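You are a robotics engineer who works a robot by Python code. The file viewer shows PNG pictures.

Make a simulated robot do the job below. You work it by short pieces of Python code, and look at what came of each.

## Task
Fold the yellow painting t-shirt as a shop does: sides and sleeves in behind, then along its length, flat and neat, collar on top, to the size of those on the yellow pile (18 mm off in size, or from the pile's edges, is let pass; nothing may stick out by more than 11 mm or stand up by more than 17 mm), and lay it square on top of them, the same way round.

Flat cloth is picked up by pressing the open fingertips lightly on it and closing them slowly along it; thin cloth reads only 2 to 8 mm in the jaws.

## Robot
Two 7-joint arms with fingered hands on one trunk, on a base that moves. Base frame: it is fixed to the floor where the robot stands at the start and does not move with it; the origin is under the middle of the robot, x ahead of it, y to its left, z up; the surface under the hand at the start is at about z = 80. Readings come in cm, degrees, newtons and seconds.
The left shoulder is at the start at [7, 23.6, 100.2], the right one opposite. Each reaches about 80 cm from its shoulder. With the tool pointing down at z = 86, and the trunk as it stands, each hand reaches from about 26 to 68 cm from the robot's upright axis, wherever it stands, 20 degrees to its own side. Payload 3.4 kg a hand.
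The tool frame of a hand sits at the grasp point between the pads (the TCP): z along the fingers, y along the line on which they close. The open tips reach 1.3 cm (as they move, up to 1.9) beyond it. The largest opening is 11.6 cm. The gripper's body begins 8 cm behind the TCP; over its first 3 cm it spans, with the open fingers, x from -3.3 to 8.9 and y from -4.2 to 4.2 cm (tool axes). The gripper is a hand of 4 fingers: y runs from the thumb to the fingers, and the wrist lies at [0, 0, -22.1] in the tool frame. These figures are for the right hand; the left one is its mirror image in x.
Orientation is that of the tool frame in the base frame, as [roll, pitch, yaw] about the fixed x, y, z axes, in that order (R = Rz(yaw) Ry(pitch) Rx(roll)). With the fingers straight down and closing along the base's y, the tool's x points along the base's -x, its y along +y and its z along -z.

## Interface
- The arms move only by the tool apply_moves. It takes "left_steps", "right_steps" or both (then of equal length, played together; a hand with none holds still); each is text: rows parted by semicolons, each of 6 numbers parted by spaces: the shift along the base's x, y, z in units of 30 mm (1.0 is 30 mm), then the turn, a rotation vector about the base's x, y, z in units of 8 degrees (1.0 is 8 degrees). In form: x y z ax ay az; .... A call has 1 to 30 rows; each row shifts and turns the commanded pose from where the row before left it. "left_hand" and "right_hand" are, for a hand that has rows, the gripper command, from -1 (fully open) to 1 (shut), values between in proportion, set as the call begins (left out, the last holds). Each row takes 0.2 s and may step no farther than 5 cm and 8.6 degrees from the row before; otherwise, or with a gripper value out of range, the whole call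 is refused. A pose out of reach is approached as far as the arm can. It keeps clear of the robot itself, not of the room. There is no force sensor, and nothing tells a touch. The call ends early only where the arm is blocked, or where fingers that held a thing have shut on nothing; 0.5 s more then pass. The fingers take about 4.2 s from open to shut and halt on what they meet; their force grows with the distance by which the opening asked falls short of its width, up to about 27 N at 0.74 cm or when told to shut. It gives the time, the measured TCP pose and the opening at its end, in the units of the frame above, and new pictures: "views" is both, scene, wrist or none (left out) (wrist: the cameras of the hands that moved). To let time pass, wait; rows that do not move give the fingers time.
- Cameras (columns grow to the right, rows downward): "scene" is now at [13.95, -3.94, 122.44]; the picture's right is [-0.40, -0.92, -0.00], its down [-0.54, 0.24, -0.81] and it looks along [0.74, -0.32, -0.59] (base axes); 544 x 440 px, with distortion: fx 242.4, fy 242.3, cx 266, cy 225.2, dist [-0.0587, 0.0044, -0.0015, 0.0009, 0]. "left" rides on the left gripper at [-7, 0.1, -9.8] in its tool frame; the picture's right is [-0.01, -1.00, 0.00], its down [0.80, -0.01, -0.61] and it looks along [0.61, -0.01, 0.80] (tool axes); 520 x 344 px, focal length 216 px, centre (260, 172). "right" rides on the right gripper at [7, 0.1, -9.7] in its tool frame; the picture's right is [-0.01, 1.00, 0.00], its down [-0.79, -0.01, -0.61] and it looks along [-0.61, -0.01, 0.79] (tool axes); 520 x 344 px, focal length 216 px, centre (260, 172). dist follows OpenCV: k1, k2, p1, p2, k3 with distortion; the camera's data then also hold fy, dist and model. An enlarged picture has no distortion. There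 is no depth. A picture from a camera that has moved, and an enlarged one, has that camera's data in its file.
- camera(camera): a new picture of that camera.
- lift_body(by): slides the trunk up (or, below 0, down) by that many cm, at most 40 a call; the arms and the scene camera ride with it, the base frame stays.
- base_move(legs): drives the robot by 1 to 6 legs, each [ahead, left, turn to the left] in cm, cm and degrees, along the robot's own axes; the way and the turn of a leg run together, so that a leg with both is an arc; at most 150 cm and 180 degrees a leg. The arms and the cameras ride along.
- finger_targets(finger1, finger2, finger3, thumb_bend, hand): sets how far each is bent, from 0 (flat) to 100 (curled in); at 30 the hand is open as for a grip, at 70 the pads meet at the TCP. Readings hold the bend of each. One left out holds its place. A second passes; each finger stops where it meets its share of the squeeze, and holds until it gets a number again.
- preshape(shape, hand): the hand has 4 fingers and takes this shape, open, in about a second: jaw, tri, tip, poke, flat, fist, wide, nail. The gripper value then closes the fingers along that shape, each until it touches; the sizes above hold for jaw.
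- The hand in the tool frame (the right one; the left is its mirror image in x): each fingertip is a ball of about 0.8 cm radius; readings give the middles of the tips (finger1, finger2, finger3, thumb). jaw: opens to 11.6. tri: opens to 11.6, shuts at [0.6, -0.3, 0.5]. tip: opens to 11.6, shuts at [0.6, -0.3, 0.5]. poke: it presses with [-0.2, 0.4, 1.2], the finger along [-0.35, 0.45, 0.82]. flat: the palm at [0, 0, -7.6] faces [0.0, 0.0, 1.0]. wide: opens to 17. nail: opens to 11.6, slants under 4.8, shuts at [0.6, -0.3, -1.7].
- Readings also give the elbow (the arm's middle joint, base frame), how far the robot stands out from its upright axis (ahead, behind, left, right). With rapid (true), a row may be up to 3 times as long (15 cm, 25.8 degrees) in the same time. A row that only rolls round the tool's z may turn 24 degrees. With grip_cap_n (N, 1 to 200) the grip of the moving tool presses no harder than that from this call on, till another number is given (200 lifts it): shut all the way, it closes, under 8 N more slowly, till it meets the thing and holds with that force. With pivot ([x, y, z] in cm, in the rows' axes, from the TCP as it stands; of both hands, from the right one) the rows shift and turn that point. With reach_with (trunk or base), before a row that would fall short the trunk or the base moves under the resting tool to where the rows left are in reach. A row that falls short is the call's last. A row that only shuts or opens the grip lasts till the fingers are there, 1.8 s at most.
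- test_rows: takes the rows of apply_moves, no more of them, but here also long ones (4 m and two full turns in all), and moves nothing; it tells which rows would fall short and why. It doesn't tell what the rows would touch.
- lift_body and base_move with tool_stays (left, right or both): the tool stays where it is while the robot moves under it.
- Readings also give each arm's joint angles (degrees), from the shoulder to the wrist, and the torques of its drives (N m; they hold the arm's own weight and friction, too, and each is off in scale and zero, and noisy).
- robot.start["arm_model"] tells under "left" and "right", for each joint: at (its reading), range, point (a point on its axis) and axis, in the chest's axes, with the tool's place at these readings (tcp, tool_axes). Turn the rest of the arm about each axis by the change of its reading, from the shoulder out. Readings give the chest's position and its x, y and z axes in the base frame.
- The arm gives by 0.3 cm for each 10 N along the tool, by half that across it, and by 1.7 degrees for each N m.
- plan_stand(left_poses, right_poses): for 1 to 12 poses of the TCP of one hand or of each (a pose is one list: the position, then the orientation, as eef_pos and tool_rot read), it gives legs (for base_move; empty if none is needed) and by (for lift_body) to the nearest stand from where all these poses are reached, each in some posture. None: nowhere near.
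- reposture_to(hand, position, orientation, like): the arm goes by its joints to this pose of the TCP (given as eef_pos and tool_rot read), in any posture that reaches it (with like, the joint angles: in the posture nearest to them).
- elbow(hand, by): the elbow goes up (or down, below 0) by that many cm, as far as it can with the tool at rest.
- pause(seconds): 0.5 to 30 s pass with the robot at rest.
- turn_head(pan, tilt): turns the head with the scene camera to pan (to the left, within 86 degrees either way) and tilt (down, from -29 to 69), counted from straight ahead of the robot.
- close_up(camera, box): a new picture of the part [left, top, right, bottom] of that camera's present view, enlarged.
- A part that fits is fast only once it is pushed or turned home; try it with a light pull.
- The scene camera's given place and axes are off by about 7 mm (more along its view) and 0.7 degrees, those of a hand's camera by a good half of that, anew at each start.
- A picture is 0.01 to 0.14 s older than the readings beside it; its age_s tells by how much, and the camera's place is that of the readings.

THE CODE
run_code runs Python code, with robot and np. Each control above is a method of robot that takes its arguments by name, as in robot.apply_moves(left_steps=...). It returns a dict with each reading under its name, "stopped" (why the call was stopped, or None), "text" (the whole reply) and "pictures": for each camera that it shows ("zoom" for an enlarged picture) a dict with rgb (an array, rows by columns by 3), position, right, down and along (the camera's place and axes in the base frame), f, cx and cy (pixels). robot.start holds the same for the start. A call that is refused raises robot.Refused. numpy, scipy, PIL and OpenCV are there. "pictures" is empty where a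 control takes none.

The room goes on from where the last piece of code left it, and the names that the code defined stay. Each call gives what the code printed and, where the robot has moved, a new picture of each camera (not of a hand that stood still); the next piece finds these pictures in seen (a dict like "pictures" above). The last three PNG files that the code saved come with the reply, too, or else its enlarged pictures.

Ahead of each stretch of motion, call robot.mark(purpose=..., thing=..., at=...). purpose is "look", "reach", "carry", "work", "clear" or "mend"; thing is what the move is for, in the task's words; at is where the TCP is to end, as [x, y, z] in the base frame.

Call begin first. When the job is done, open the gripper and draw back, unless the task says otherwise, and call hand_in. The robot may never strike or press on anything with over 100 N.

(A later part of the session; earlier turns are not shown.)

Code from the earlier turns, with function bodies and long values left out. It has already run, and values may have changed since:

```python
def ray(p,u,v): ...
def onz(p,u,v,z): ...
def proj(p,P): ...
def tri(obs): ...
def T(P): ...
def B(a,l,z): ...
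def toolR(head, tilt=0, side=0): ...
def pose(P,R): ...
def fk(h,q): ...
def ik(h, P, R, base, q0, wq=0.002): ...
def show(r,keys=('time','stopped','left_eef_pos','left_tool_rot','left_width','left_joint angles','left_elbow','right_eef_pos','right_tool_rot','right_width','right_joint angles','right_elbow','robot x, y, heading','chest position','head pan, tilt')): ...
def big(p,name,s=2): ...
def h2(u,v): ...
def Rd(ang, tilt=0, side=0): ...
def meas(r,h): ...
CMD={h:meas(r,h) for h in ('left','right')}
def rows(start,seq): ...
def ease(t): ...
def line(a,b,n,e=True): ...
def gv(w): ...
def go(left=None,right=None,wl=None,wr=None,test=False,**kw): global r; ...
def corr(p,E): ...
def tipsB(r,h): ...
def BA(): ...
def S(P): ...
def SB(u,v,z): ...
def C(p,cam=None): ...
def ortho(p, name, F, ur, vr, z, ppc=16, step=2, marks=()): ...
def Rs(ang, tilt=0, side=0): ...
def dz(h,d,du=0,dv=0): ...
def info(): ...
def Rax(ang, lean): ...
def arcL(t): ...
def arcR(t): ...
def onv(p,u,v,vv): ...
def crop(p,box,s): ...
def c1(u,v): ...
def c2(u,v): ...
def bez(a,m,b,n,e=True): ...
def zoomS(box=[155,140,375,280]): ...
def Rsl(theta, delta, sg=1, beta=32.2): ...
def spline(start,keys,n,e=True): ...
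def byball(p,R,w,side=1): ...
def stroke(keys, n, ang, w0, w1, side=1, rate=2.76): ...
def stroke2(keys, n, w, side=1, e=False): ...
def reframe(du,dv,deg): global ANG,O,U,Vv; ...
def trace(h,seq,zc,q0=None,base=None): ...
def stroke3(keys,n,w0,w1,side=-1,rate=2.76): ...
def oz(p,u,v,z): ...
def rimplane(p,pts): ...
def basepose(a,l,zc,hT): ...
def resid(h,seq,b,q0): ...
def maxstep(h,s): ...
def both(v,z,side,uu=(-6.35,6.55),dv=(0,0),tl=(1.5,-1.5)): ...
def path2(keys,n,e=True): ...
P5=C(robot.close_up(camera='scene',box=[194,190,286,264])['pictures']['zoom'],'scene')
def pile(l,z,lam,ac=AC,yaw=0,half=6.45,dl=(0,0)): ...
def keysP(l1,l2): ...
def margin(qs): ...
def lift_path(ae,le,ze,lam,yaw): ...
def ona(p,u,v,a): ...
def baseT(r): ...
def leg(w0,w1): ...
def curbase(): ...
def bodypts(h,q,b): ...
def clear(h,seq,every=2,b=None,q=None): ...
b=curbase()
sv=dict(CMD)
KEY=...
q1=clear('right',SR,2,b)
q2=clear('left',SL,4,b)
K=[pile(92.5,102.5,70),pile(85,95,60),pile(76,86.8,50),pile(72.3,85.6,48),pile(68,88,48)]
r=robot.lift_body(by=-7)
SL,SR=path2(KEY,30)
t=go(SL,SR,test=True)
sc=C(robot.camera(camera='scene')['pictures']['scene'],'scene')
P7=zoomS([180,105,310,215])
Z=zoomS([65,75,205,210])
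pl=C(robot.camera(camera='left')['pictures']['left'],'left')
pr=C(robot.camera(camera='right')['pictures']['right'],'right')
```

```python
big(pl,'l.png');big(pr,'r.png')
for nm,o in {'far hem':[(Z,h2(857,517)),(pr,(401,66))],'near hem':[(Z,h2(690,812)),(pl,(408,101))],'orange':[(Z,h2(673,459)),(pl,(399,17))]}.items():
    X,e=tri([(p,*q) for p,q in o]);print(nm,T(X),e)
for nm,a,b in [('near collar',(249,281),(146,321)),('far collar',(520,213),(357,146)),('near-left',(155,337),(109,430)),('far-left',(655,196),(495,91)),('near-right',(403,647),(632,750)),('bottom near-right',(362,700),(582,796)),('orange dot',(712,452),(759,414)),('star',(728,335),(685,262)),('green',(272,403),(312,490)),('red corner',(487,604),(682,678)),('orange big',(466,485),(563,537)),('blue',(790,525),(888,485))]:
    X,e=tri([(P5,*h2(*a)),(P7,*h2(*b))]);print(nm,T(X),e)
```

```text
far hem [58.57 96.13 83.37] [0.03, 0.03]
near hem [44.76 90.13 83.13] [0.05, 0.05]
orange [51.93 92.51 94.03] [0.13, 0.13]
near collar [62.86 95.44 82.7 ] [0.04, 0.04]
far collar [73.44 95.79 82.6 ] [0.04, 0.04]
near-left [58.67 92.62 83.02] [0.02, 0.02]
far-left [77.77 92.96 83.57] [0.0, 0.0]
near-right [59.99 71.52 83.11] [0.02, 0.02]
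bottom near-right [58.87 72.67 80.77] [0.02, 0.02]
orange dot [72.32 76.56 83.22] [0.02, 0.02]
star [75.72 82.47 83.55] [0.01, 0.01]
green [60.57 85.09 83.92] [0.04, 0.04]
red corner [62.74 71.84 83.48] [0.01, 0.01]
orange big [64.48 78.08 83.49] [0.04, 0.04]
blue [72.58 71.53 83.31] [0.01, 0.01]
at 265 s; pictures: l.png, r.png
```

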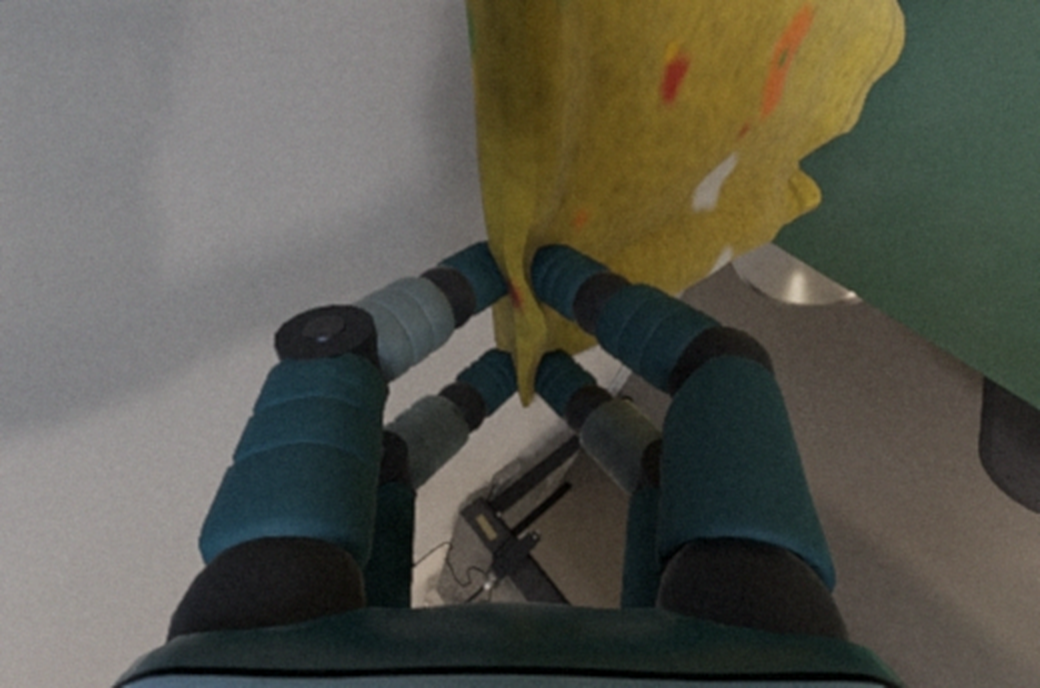

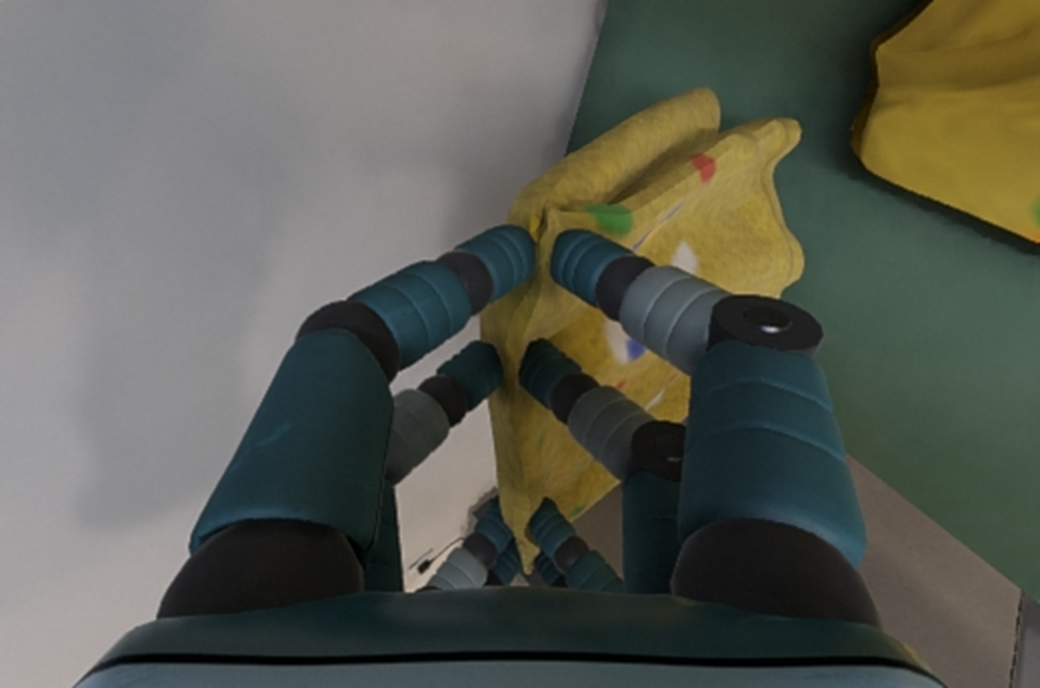

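```python
SL,SR=path2([(0.5,pile(98.2,105.1,67,ac=60.5,yaw=4.5)),(1,pile(97.8,104.6,72,ac=68.6,yaw=1))],16)
print(maxstep('left',SL),maxstep('right',SR));t=go(SL,SR,test=True)
clear('right',SR,5)
if 'every row is in reach' in t['text']:
    robot.mark(purpose='carry',thing='yellow painting t-shirt',at=list(map(float,SL[-1][0])))
    go(SL,SR,views='none')
    for h in ('left','right'): print(T(r[h+'_elbow']),r[h+'_joint angles'],r[h+'_joint torques'])
Z=zoomS([160,55,320,215]);big(Z,'z.png')
pl=C(robot.camera(camera='left')['pictures']['left'],'left');pr=C(robot.camera(camera='right')['pictures']['right'],'right')
big(pl,'l.png');big(pr,'r.png')
```

```text
(np.float64(1.6253713452623682), np.float64(3.8677123367696313)) (np.float64(1.5273104006717166), np.float64(3.8677123367696313))
every row is in reach
left fingertips at the last pose, as now bent (base frame): [[90.1, 75.3, 105.0], [86.5, 76.3, 104.8], [86.3, 75.8, 103.2], [89.9, 74.5, 103.5]]
right fingertips at the last pose, as now bent (base frame): [[102.3, 70.8, 103.0], [98.7, 72.2, 103.9], [98.8, 72.7, 105.6], [102.5, 71.5, 104.6]]
r 0 [ 58.   95.3 105.8] [ 95  -3 -82  62 -87  52  -1] 0.0 elbow [ 68.  50. 116.] shelf elbow 4.4 tray elbow 22.0
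r 5 [ 64.1  97.8 105.3] [ 89   2 -83  62 -94  36   0] 0.0 elbow [ 69.  49. 113.] shelf elbow 4.4 tray elbow 19.2
r 10 [ 70.9  99.  104.8] [ 84   3 -79  55 -92  26 -10] 0.0 elbow [ 70.  48. 111.] shelf wrist 3.3 tray elbow 16.6
r 15 [ 75.   97.9 104.6] [ 81   6 -75  53 -87  24 -19] 0.0 elbow [ 70.  47. 109.] shelf wrist 2.9 tray elbow 15.4
left T [ 62.14  97.67 104.52] err [-0.01 -0.02 -0.08] rot err [-0.08  0.09  0.13] w 0.25 bend [70.0, 71.0, 68.0, 68.0]
right T [ 75.07  97.83 104.51] err [ 0.02 -0.08 -0.09] rot err [-0.07  0.16 -0.13] w 0.0 bend [67.0, 72.0, 68.0, 70.0]
[ 35.8   83.94 125.8 ] [121.6, 12.2, -131.1, 94.4, -120.1, 97.8, -53.3] [11.27, 1.87, 3.68, -3.38, -0.49, 0.89, 0.0]
[ 70.86  46.49 109.7 ] [81.5, 6.5, -76.9, 54.6, -88.8, 23.7, -15.4] [16.78, -0.5, 6.16, 1.31, 0.04, -0.88, -0.01]
at 270 s; pictures: scene, right, left, z.png, l.png, r.png
```

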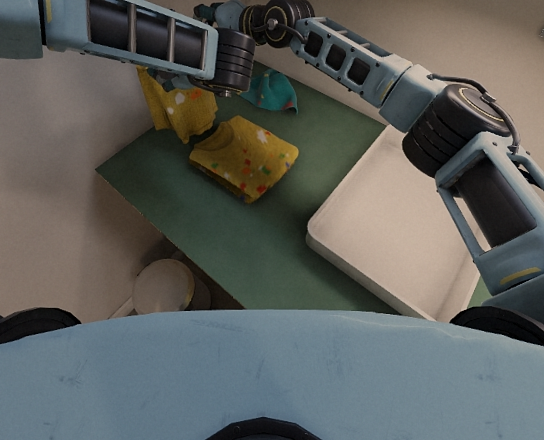

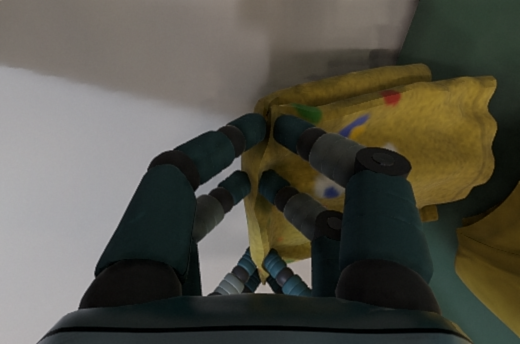

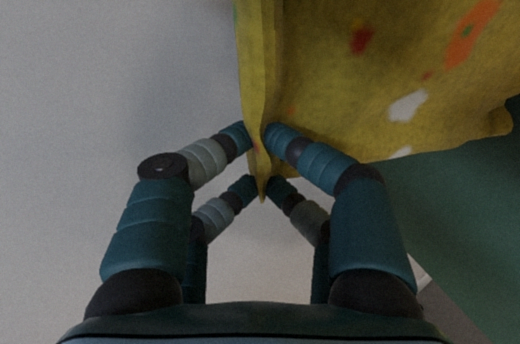

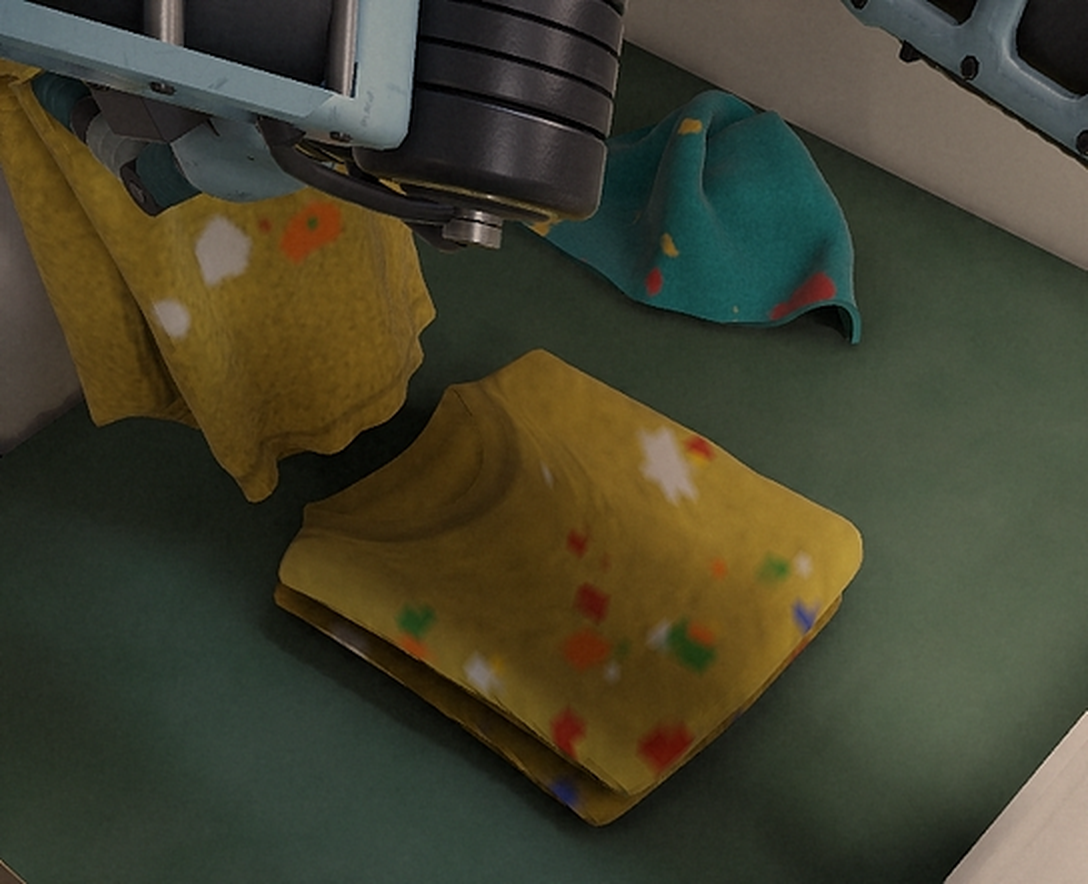

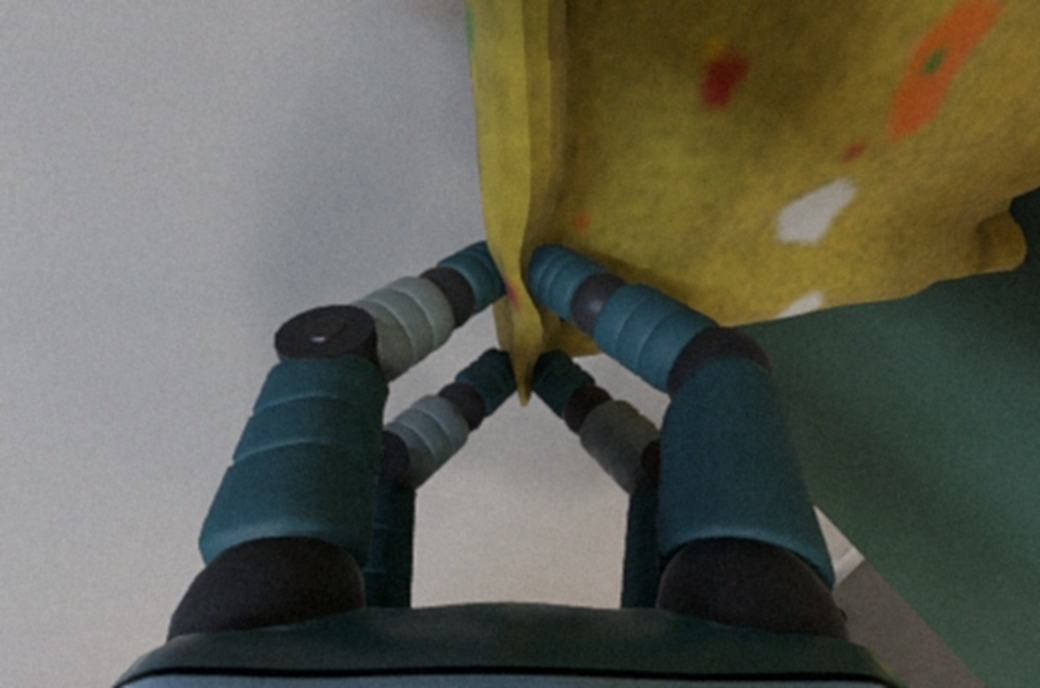

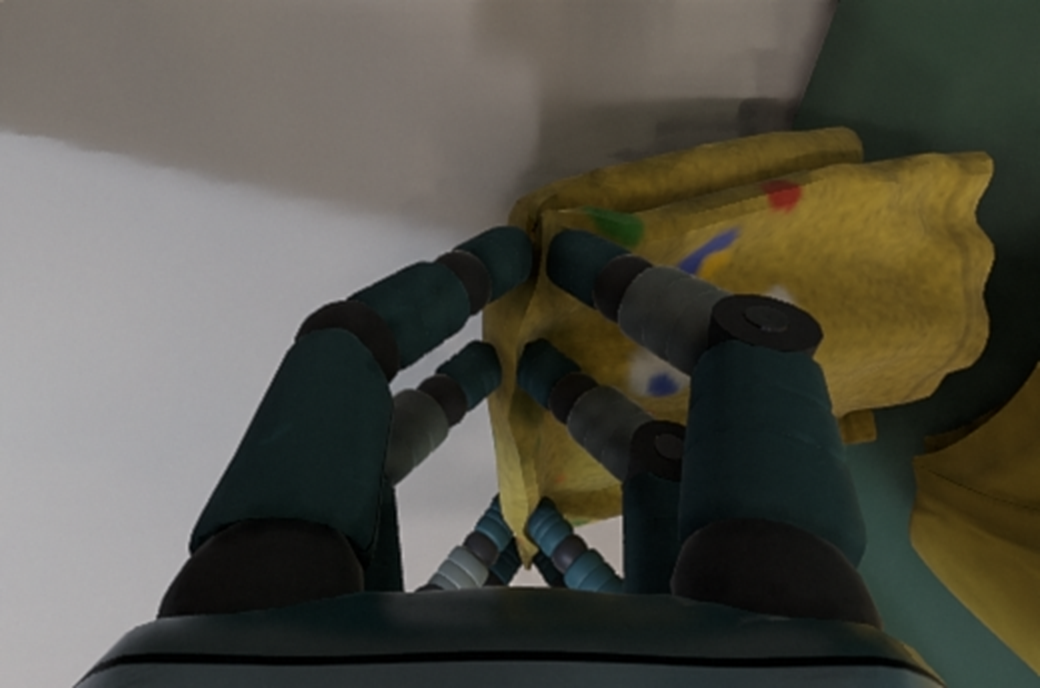

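```python
print('near shoulder',[ona(Z,*h2(97,424),a).round(1) for a in (58,59,60)])
print('collar bit',[ona(Z,*h2(195,425),a).round(1) for a in (61,62,63)])
print('far shoulder',[ona(pr,*h2(860,135),a).round(1) for a in (77,77.7,78.4)])
for nm,o in {'far hem':[(Z,h2(436,314)),(pr,h2(990,158))],'near hem':[(Z,h2(258,501)),(pl,h2(1022,262))]}.items():
    X,e=tri([(p,*q) for p,q in o]);print(nm,T(X),e)
Z=zoomS([135,85,225,155]);big(Z,'z.png')
```

```text
near shoulder [array([ 58. , 103. ,  86.8]), array([ 59. , 105.6,  84.6]), array([ 60. , 108.3,  82.4])]
collar bit [array([61. , 99.5, 86.6]), array([ 62. , 101.7,  84.7]), array([ 63. , 103.9,  82.7])]
far shoulder [array([ 77. , 104.9,  85.3]), array([ 77.7, 102.8,  88.2]), array([ 78.4, 100.7,  91. ])]
far hem [ 76.99 100.51  82.63] [0.31, 0.31]
near hem [61.65 97.62 82.45] [0.06, 0.06]
at 270 s; pictures: z.png
```

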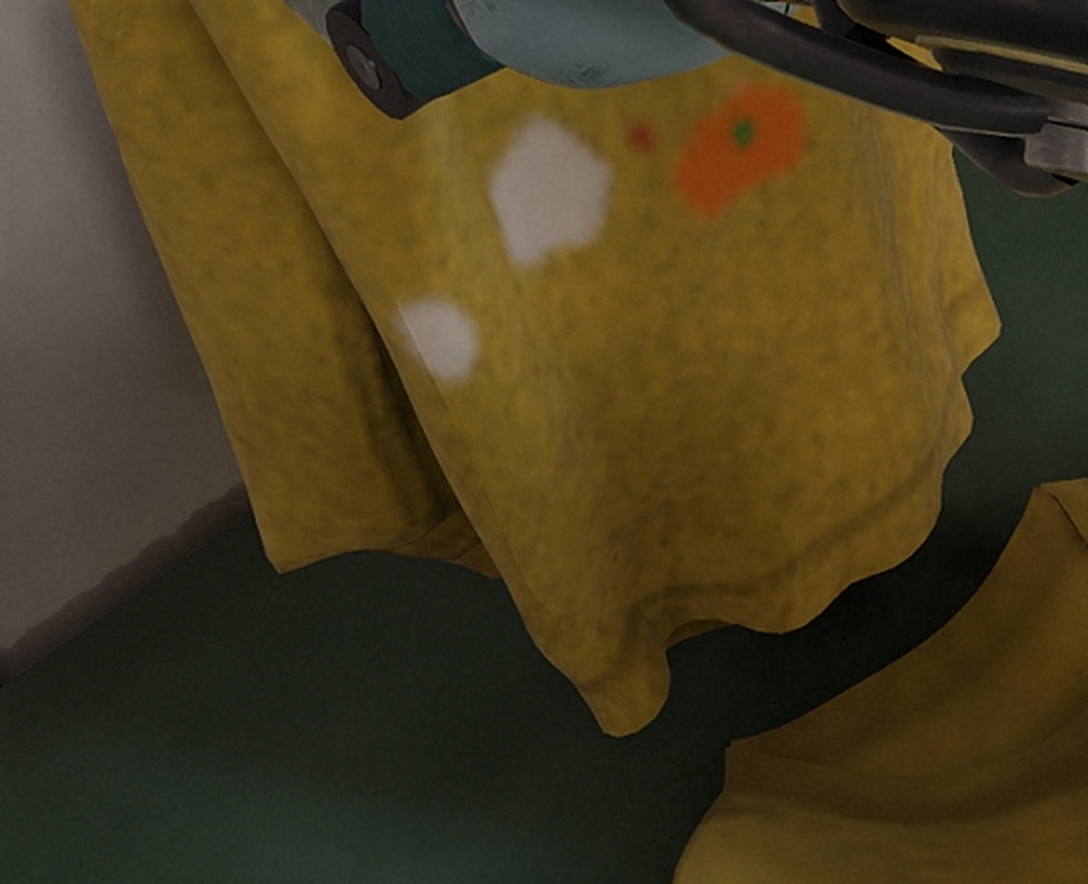

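```python
SL,SR=path2([(0.15,pile(94,103.8,71,ac=68.6,yaw=1)),(0.31,pile(90.5,101.3,68,ac=68.6,yaw=1)),(0.56,pile(85,96,62,ac=68.75,yaw=1)),(0.82,pile(79.5,90.3,55,ac=68.9,yaw=1)),(1,pile(75.6,87.0,51,ac=69.05,yaw=1))],30)
print(maxstep('left',SL),maxstep('right',SR));t=go(SL,SR,test=True)
clear('right',SR,6)
if 'every row is in reach' in t['text']:
    robot.mark(purpose='carry',thing='yellow painting t-shirt (onto the yellow pile)',at=list(map(float,SL[-1][0])))
    go(SL[:14],SR[:14],views='none')
    for h in ('left','right'): print(T(r[h+'_elbow']),r[h+'_joint angles'],r[h+'_joint torques'])
Z=zoomS([150,75,310,215]);big(Z,'z.png')
pl=C(robot.camera(camera='left')['pictures']['left'],'left');pr=C(robot.camera(camera='right')['pictures']['right'],'right')
big(pl,'l.png');big(pr,'r.png')
```

```text
(np.float64(1.3572911441544147), np.float64(1.1441636246621372)) (np.float64(1.3572911441544147), np.float64(1.1441636246621372))
every row is in reach
left fingertips at the last pose, as now bent (base frame): [[84.1, 54.1, 87.1], [80.4, 55.0, 87.0], [80.1, 54.0, 85.7], [83.7, 52.9, 86.1]]
right fingertips at the last pose, as now bent (base frame): [[96.1, 49.0, 85.6], [92.6, 50.6, 86.3], [92.9, 51.6, 87.6], [96.4, 50.2, 86.8]]
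r 0 [ 75.   97.5 104.6] [ 81   7 -77  55 -88  24 -16] 0.0 elbow [ 71.  46. 110.] shelf wrist 2.9 tray elbow 15.5
r 6 [ 75.   93.5 103.5] [ 81  18 -81  70 -96  23  -3] 0.0 elbow [ 74.  42. 110.] shelf wrist 3.4 tray elbow 15.5
r 12 [75.1 88.3 99.2] [  79   28  -84   83 -103   25    5] 0.0 elbow [ 76.  38. 109.] shelf elbow 5.0 tray elbow 14.7
r 18 [75.3 82.8 93.5] [  76   37  -87   93 -106   27    7] 0.0 elbow [ 76.  33. 108.] shelf elbow 5.8 tray wrist 12.1
r 24 [75.4 78.1 89. ] [  74   43  -90   98 -108   28    7] 0.0 elbow [ 76.  30. 107.] shelf elbow 6.4 tray wrist 8.7
r 29 [75.5 75.7 87. ] [  73   46  -91  101 -108   29    6] 0.0 elbow [ 76.  29. 107.] shelf elbow 6.5 tray palm 6.3
left T [62.2  87.14 98.24] err [-0.03 -0.01 -0.05] rot err [-0.   -0.06  0.05] w 0.25 bend [70.0, 71.0, 68.0, 68.0]
right T [75.09 87.27 98.23] err [-0.04 -0.1  -0.06] rot err [-0.07  0.07 -0.25] w 0.0 bend [67.0, 72.0, 68.0, 70.0]
[ 39.67  81.57 123.1 ] [114.7, 3.6, -123.9, 97.3, -112.1, 104.3, -42.0] [10.54, 2.84, 3.55, -2.7, -0.38, 0.87, -0.15]
[ 75.76  36.7  108.7 ] [79.2, 29.6, -84.4, 86.0, -106.0, 25.3, 7.9] [14.93, -0.68, 7.49, 0.24, -0.07, -0.81, -0.05]
at 274 s; pictures: scene, right, left, z.png, l.png, r.png
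```

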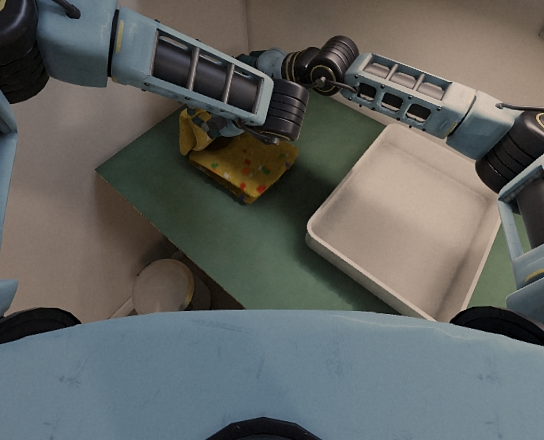

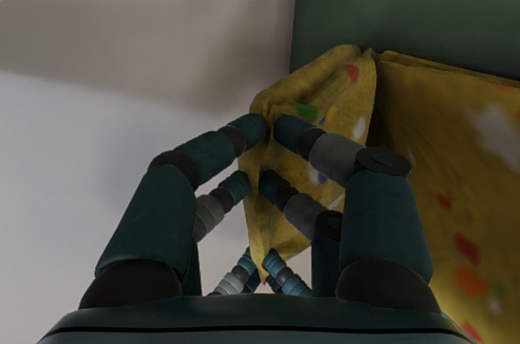

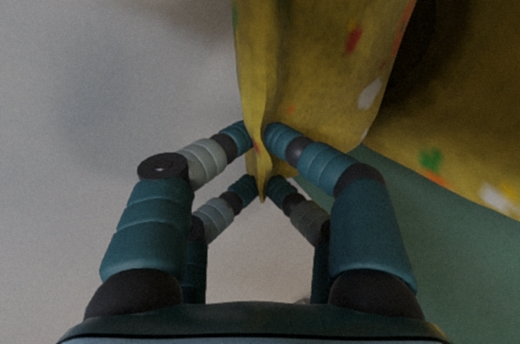

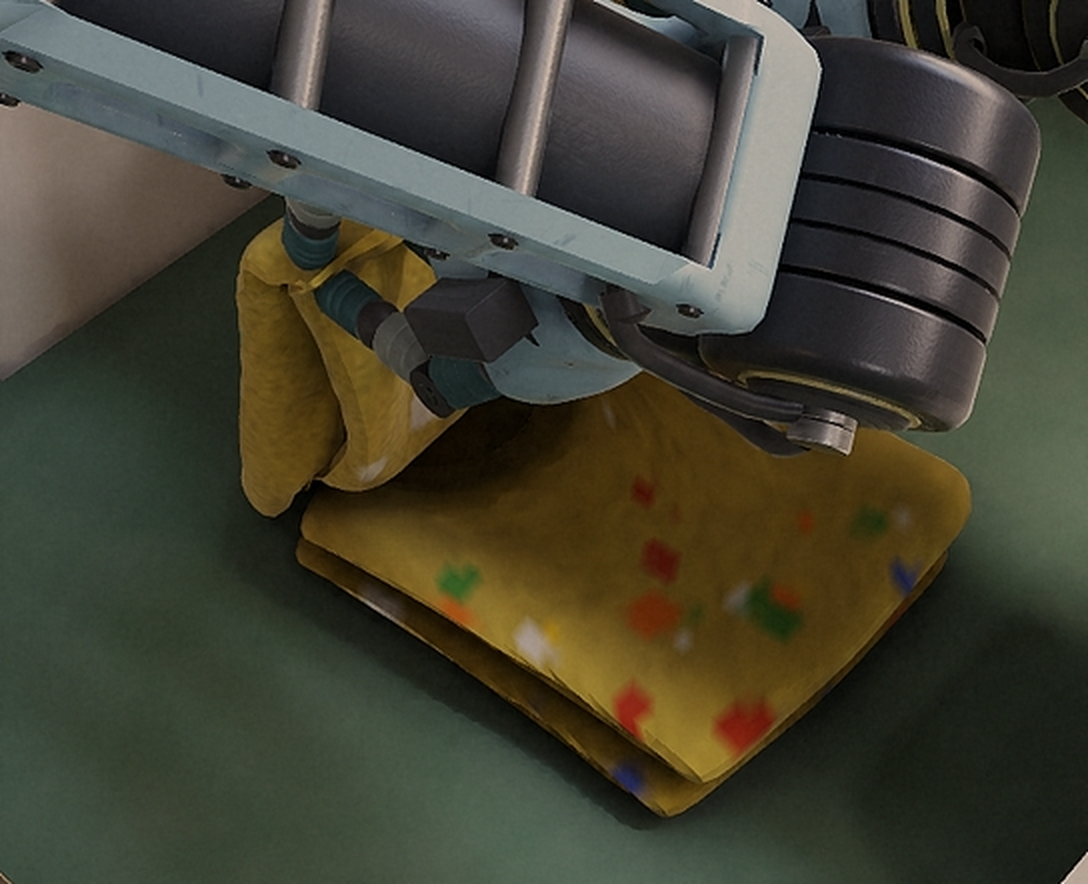

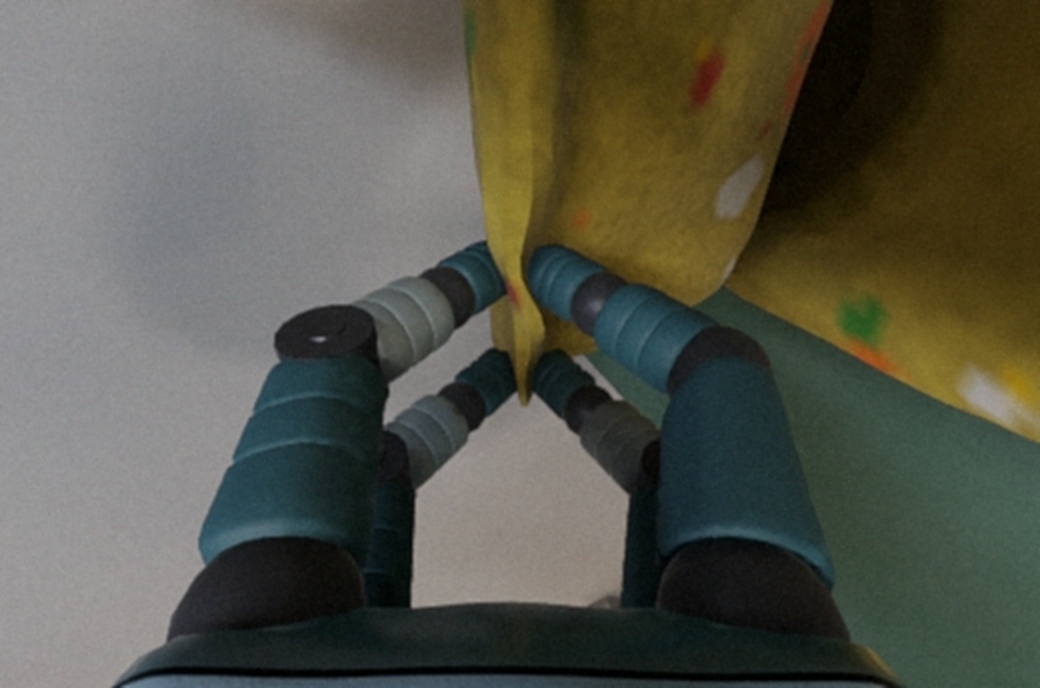

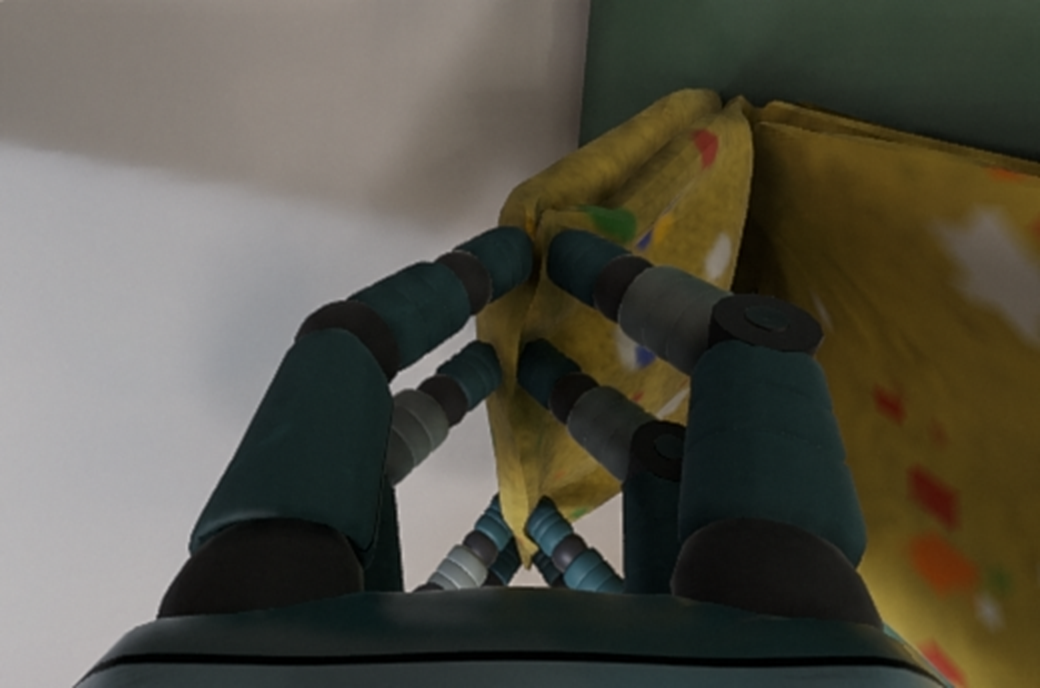

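```python
robot.mark(purpose='carry',thing='yellow painting t-shirt (onto the yellow pile)',at=list(map(float,SL[-1][0])))
go(SL[14:],SR[14:],views='none')
for h in ('left','right'): print(T(r[h+'_elbow']),r[h+'_joint angles'],r[h+'_joint torques'])
Z=zoomS([165,95,315,215]);big(Z,'z.png')
pl=C(robot.camera(camera='left')['pictures']['left'],'left');pr=C(robot.camera(camera='right')['pictures']['right'],'right')
big(pl,'l.png');big(pr,'r.png')
```

```text
left T [62.6  75.44 86.97] err [ 0.   -0.04 -0.03] rot err [ 0.32  0.05 -0.03] w 0.23 bend [70.0, 71.0, 68.0, 68.0]
right T [75.49 75.62 86.9 ] err [-0.01 -0.09 -0.1 ] rot err [ 0.03  0.15 -0.17] w 0.0 bend [66.0, 71.0, 68.0, 70.0]
[ 44.16  77.51 116.1 ] [99.6, -8.9, -120.1, 90.0, -107.9, 102.1, -30.8] [9.17, 1.0, 4.39, -1.16, -0.17, 0.56, -0.05]
[ 76.42  28.43 107.2 ] [73.9, 46.3, -91.6, 101.4, -109.0, 28.4, 8.0] [12.57, 0.41, 6.88, 0.59, -0.09, -0.48, 0.02]
at 278 s; pictures: scene, right, left, z.png, l.png, r.png
```

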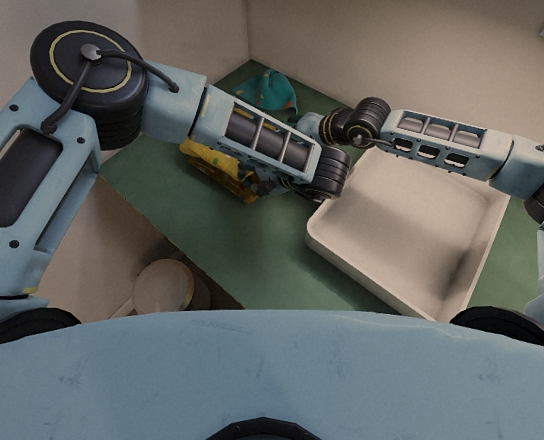

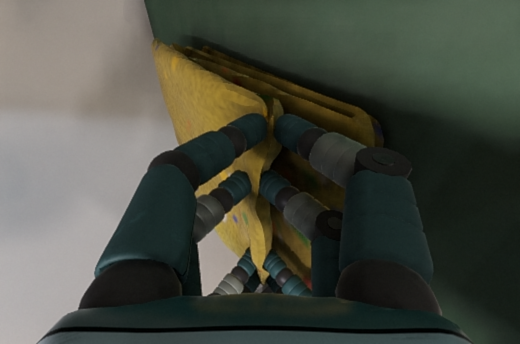

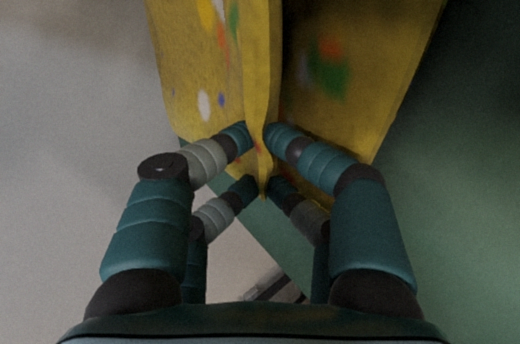

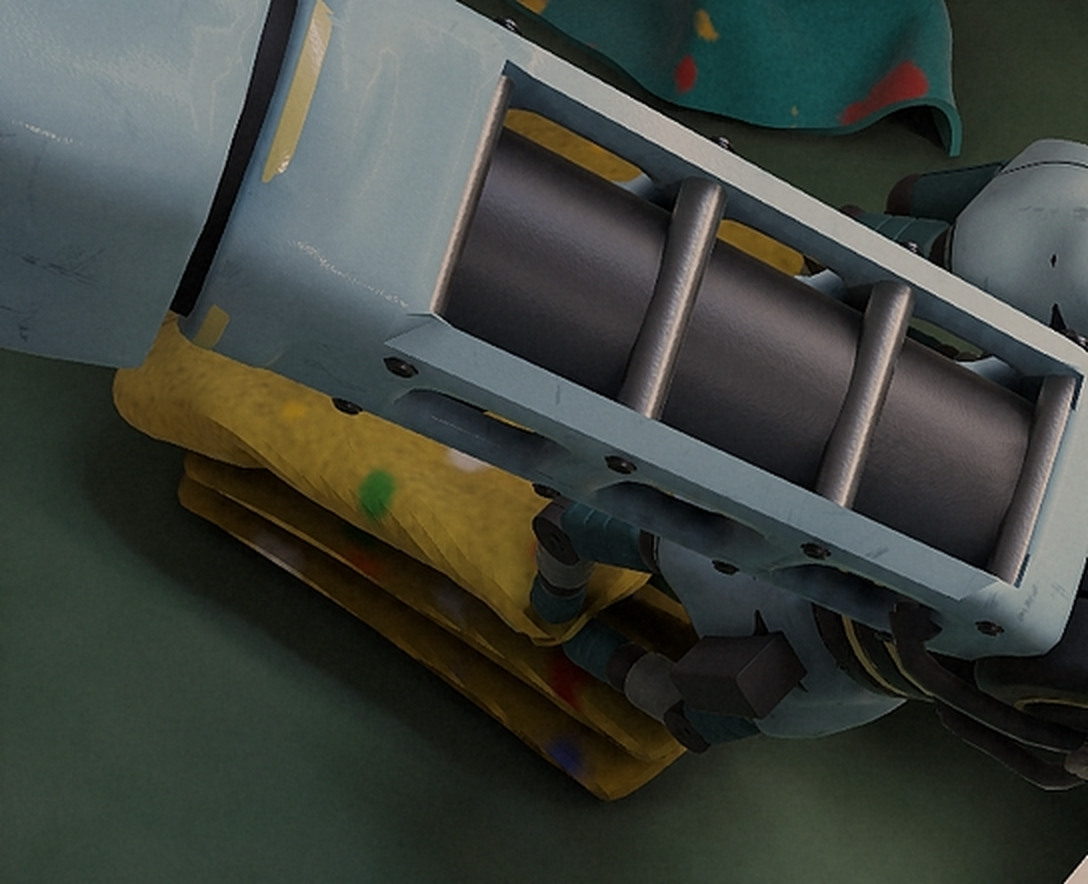

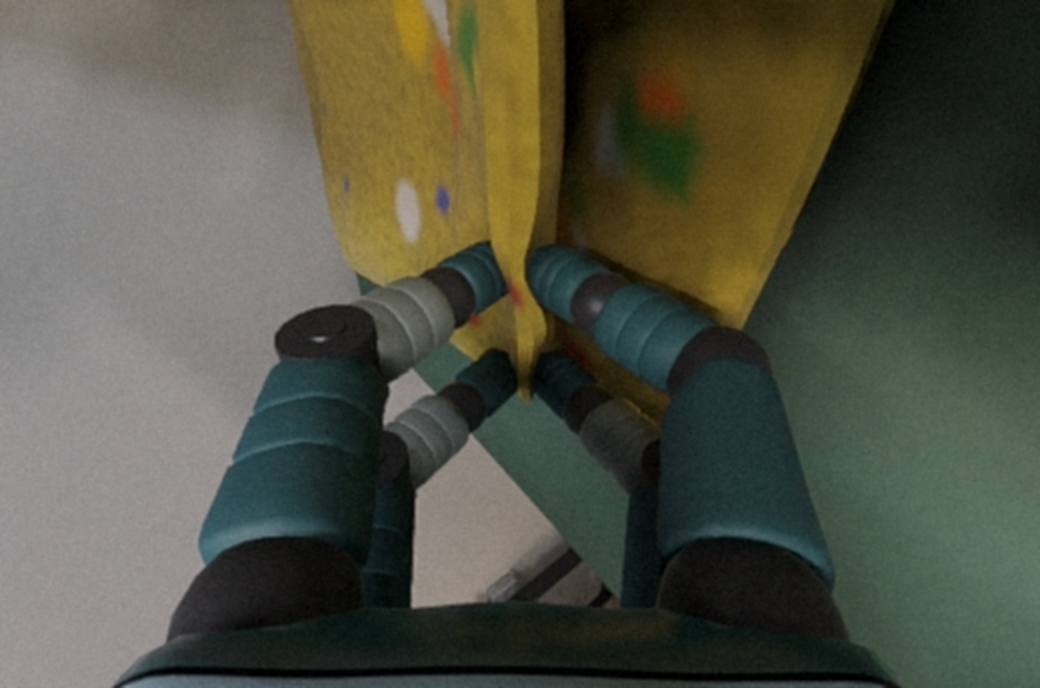

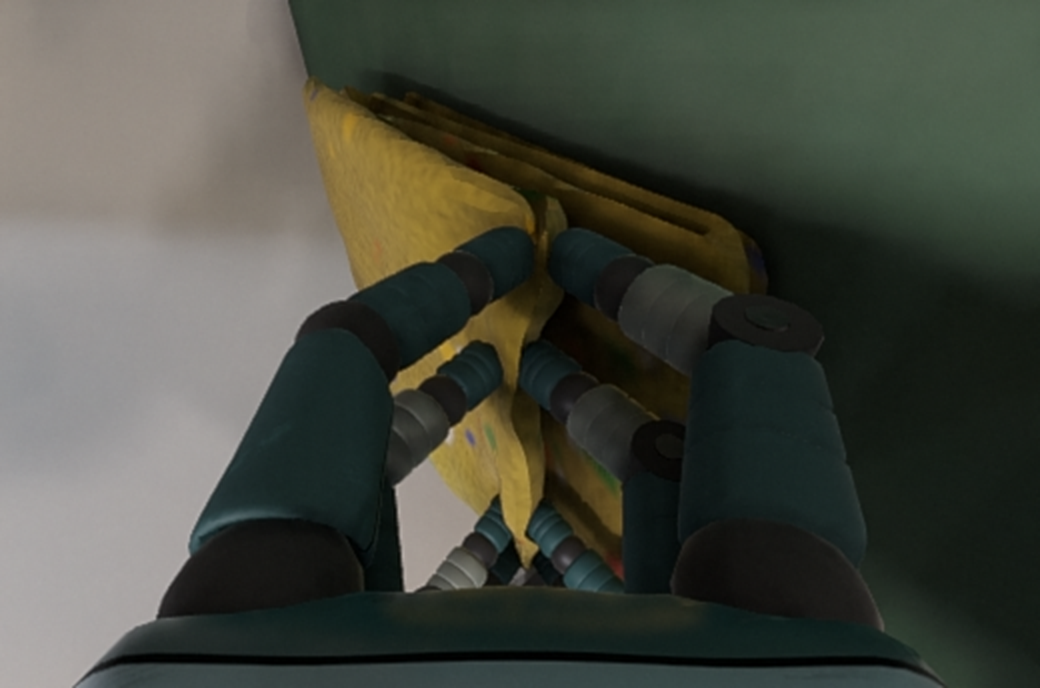

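```python
for q in [(115,395),(160,438),(262,466),(340,520),(440,585),(530,640),(377,493)]: print('Z',q,[T(onz(Z,*h2(*q),z)).round(1) for z in (84,85,86)])
for q in [(306,80),(345,92),(420,142),(520,192),(352,90),(400,115)]: print('R',q,[T(onz(pr,*h2(*q),z)).round(1) for z in (84,85,86)])
for nm,o in {'white':[(pl,h2(408,208)),(Z,h2(462,455))],'blue':[(pl,h2(443,198)),(pr,h2(470,438))],'green':[(pl,h2(468,35)),(pr,h2(490,437))]}.items():
    X,e=tri([(p,*q) for p,q in o]);print(nm,T(X),e)
print([T(t) for t in tipsB(r,'left')],[T(t) for t in tipsB(r,'right')])
z2=C(robot.close_up(camera='right',box=[140,25,330,150])['pictures']['zoom'],'right');big(z2,'r.png')
z3=zoomS([170,130,270,210]);big(z3,'z.png')
```

```text
Z (115, 395) [array([59. , 96.3, 84. ]), array([58.6, 95.4, 85. ]), array([58.2, 94.4, 86. ])]
Z (160, 438) [array([58.7, 93.6, 84. ]), array([58.2, 92.6, 85. ]), array([57.8, 91.7, 86. ])]
Z (262, 466) [array([60.1, 89.8, 84. ]), array([59.6, 89. , 85. ]), array([59.2, 88.1, 86. ])]
Z (340, 520) [array([60.1, 86. , 84. ]), array([59.6, 85.2, 85. ]), array([59.2, 84.4, 86. ])]
Z (440, 585) [array([60.3, 81.3, 84. ]), array([59.8, 80.7, 85. ]), array([59.3, 80. , 86. ])]
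Z (530, 640) [array([60.5, 77.4, 84. ]), array([60. , 76.8, 85. ]), array([59.6, 76.3, 86. ])]
Z (377, 493) [array([61.8, 85.8, 84. ]), array([61.3, 85. , 85. ]), array([60.8, 84.3, 86. ])]
R (306, 80) [array([ 78.5, 100. ,  84. ]), array([79. , 96.5, 85. ]), array([79.5, 93. , 86. ])]
R (345, 92) [array([78.7, 93.8, 84. ]), array([79.2, 91. , 85. ]), array([79.6, 88.2, 86. ])]
R (420, 142) [array([77.8, 86.2, 84. ]), array([78.4, 84.2, 85. ]), array([78.9, 82.2, 86. ])]
R (520, 192) [array([77.6, 79.5, 84. ]), array([78.2, 78.2, 85. ]), array([78.8, 77. , 86. ])]
R (352, 90) [array([78.9, 92.8, 84. ]), array([79.4, 90.1, 85. ]), array([79.8, 87.4, 86. ])]
R (400, 115) [array([78.6, 87.7, 84. ]), array([79.1, 85.6, 85. ]), array([79.5, 83.4, 86. ])]
white [63.81 83.23 86.15] [0.13, 0.13]
blue [64.87 80.9  86.06] [0.06, 0.06]
green [69.46 77.23 87.19] [0.07, 0.07]
[array([64.51, 76.32, 87.12]), array([60.7 , 76.09, 86.99]), array([60.76, 75.17, 85.8 ]), array([64.58, 75.12, 86.11])] [array([77.43, 75.02, 85.64]), array([73.54, 75.56, 86.31]), array([73.58, 76.6 , 87.57]), array([77.32, 76.23, 86.86])]
at 278 s; pictures: r.png, z.png
```

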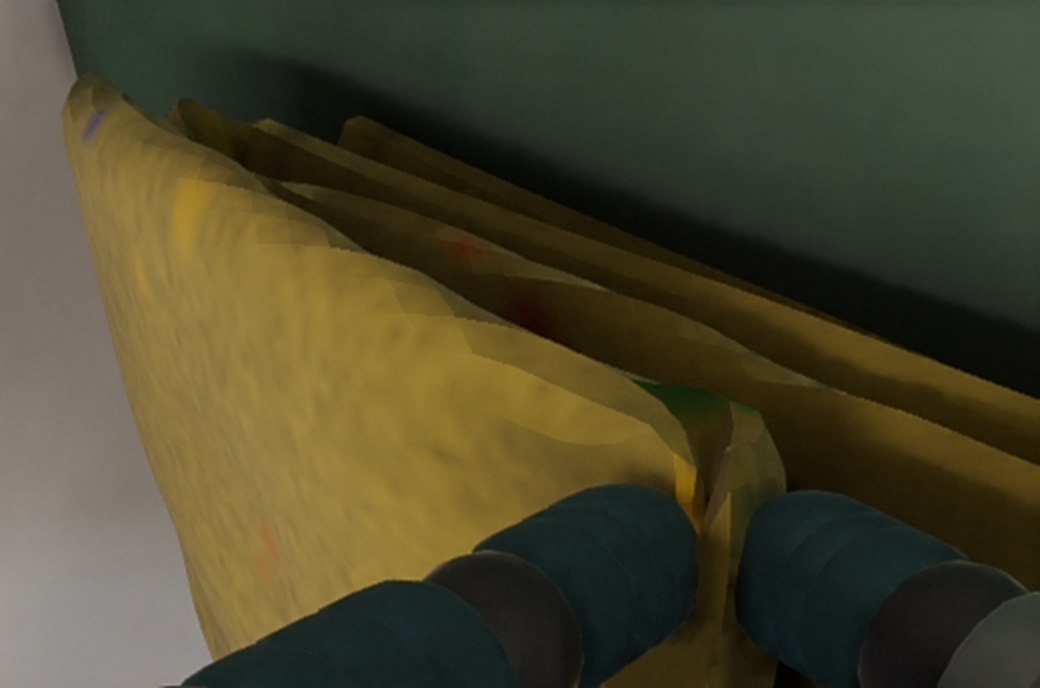

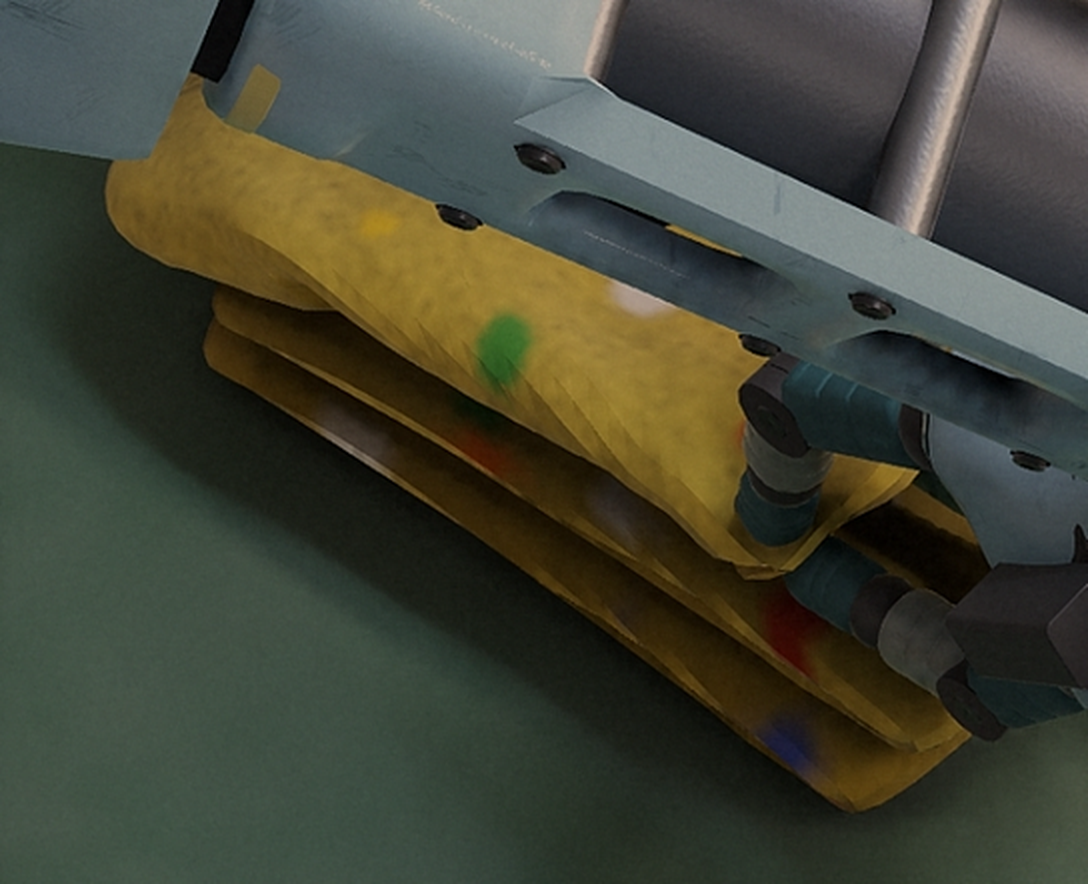

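```python
SL,SR=path2([(0.5,pile(74.0,86.3,50.5,ac=69.0,yaw=0.7)),(1,pile(72.6,85.95,50,ac=68.95,yaw=0.5))],7)
t=go(SL,SR,test=True)
if 'every row is in reach' in t['text']:
    robot.mark(purpose='carry',thing='yellow painting t-shirt (onto the yellow pile)',at=list(map(float,SL[-1][0])))
    go(SL,SR,views='none')
    for h in ('left','right'): print(T(r[h+'_elbow']),r[h+'_joint angles'],r[h+'_joint torques'])
Z=zoomS([165,95,315,215]);big(Z,'z.png')
pl=C(robot.camera(camera='left')['pictures']['left'],'left');pr=C(robot.camera(camera='right')['pictures']['right'],'right')
big(pl,'l.png');big(pr,'r.png')
print([T(t) for t in tipsB(r,'left')],[T(t) for t in tipsB(r,'right')])
```

```text
every row is in reach
left fingertips at the last pose, as now bent (base frame): [[83.1, 51.3, 86.0], [79.4, 52.3, 85.9], [79.1, 51.3, 84.7], [82.7, 50.1, 85.0]]
right fingertips at the last pose, as now bent (base frame): [[95.0, 46.1, 84.6], [91.6, 47.7, 85.2], [91.9, 48.8, 86.6], [95.3, 47.3, 85.7]]
left T [62.48 72.58 86.01] err [-0.02  0.04  0.06] rot err [0.26 0.19 0.05] w 0.23 bend [70.0, 71.0, 67.0, 68.0]
right T [75.37 72.68 86.07] err [-0.03  0.02  0.12] rot err [ 0.17 -0.11 -0.05] w 0.0 bend [66.0, 71.0, 68.0, 70.0]
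[ 44.95  75.97 115.2 ] [97.6, -12.5, -119.3, 88.2, -107.0, 102.8, -29.2] [6.61, -0.7, 4.49, -0.46, 0.23, -0.51, -0.02]
[ 76.27  25.87 107.2 ] [72.5, 51.6, -91.9, 106.3, -111.2, 28.2, 8.9] [9.06, 1.92, 4.4, 0.47, 0.07, 0.5, 0.01]
[array([64.39, 73.45, 86.14]), array([60.58, 73.24, 86.02]), array([60.63, 72.3 , 84.85]), array([64.45, 72.23, 85.15])] [array([77.31, 72.04, 84.83]), array([73.42, 72.62, 85.48]), array([73.46, 73.67, 86.72]), array([77.28, 73.4 , 85.97])]
at 280 s; pictures: scene, right, left, z.png, l.png, r.png
```

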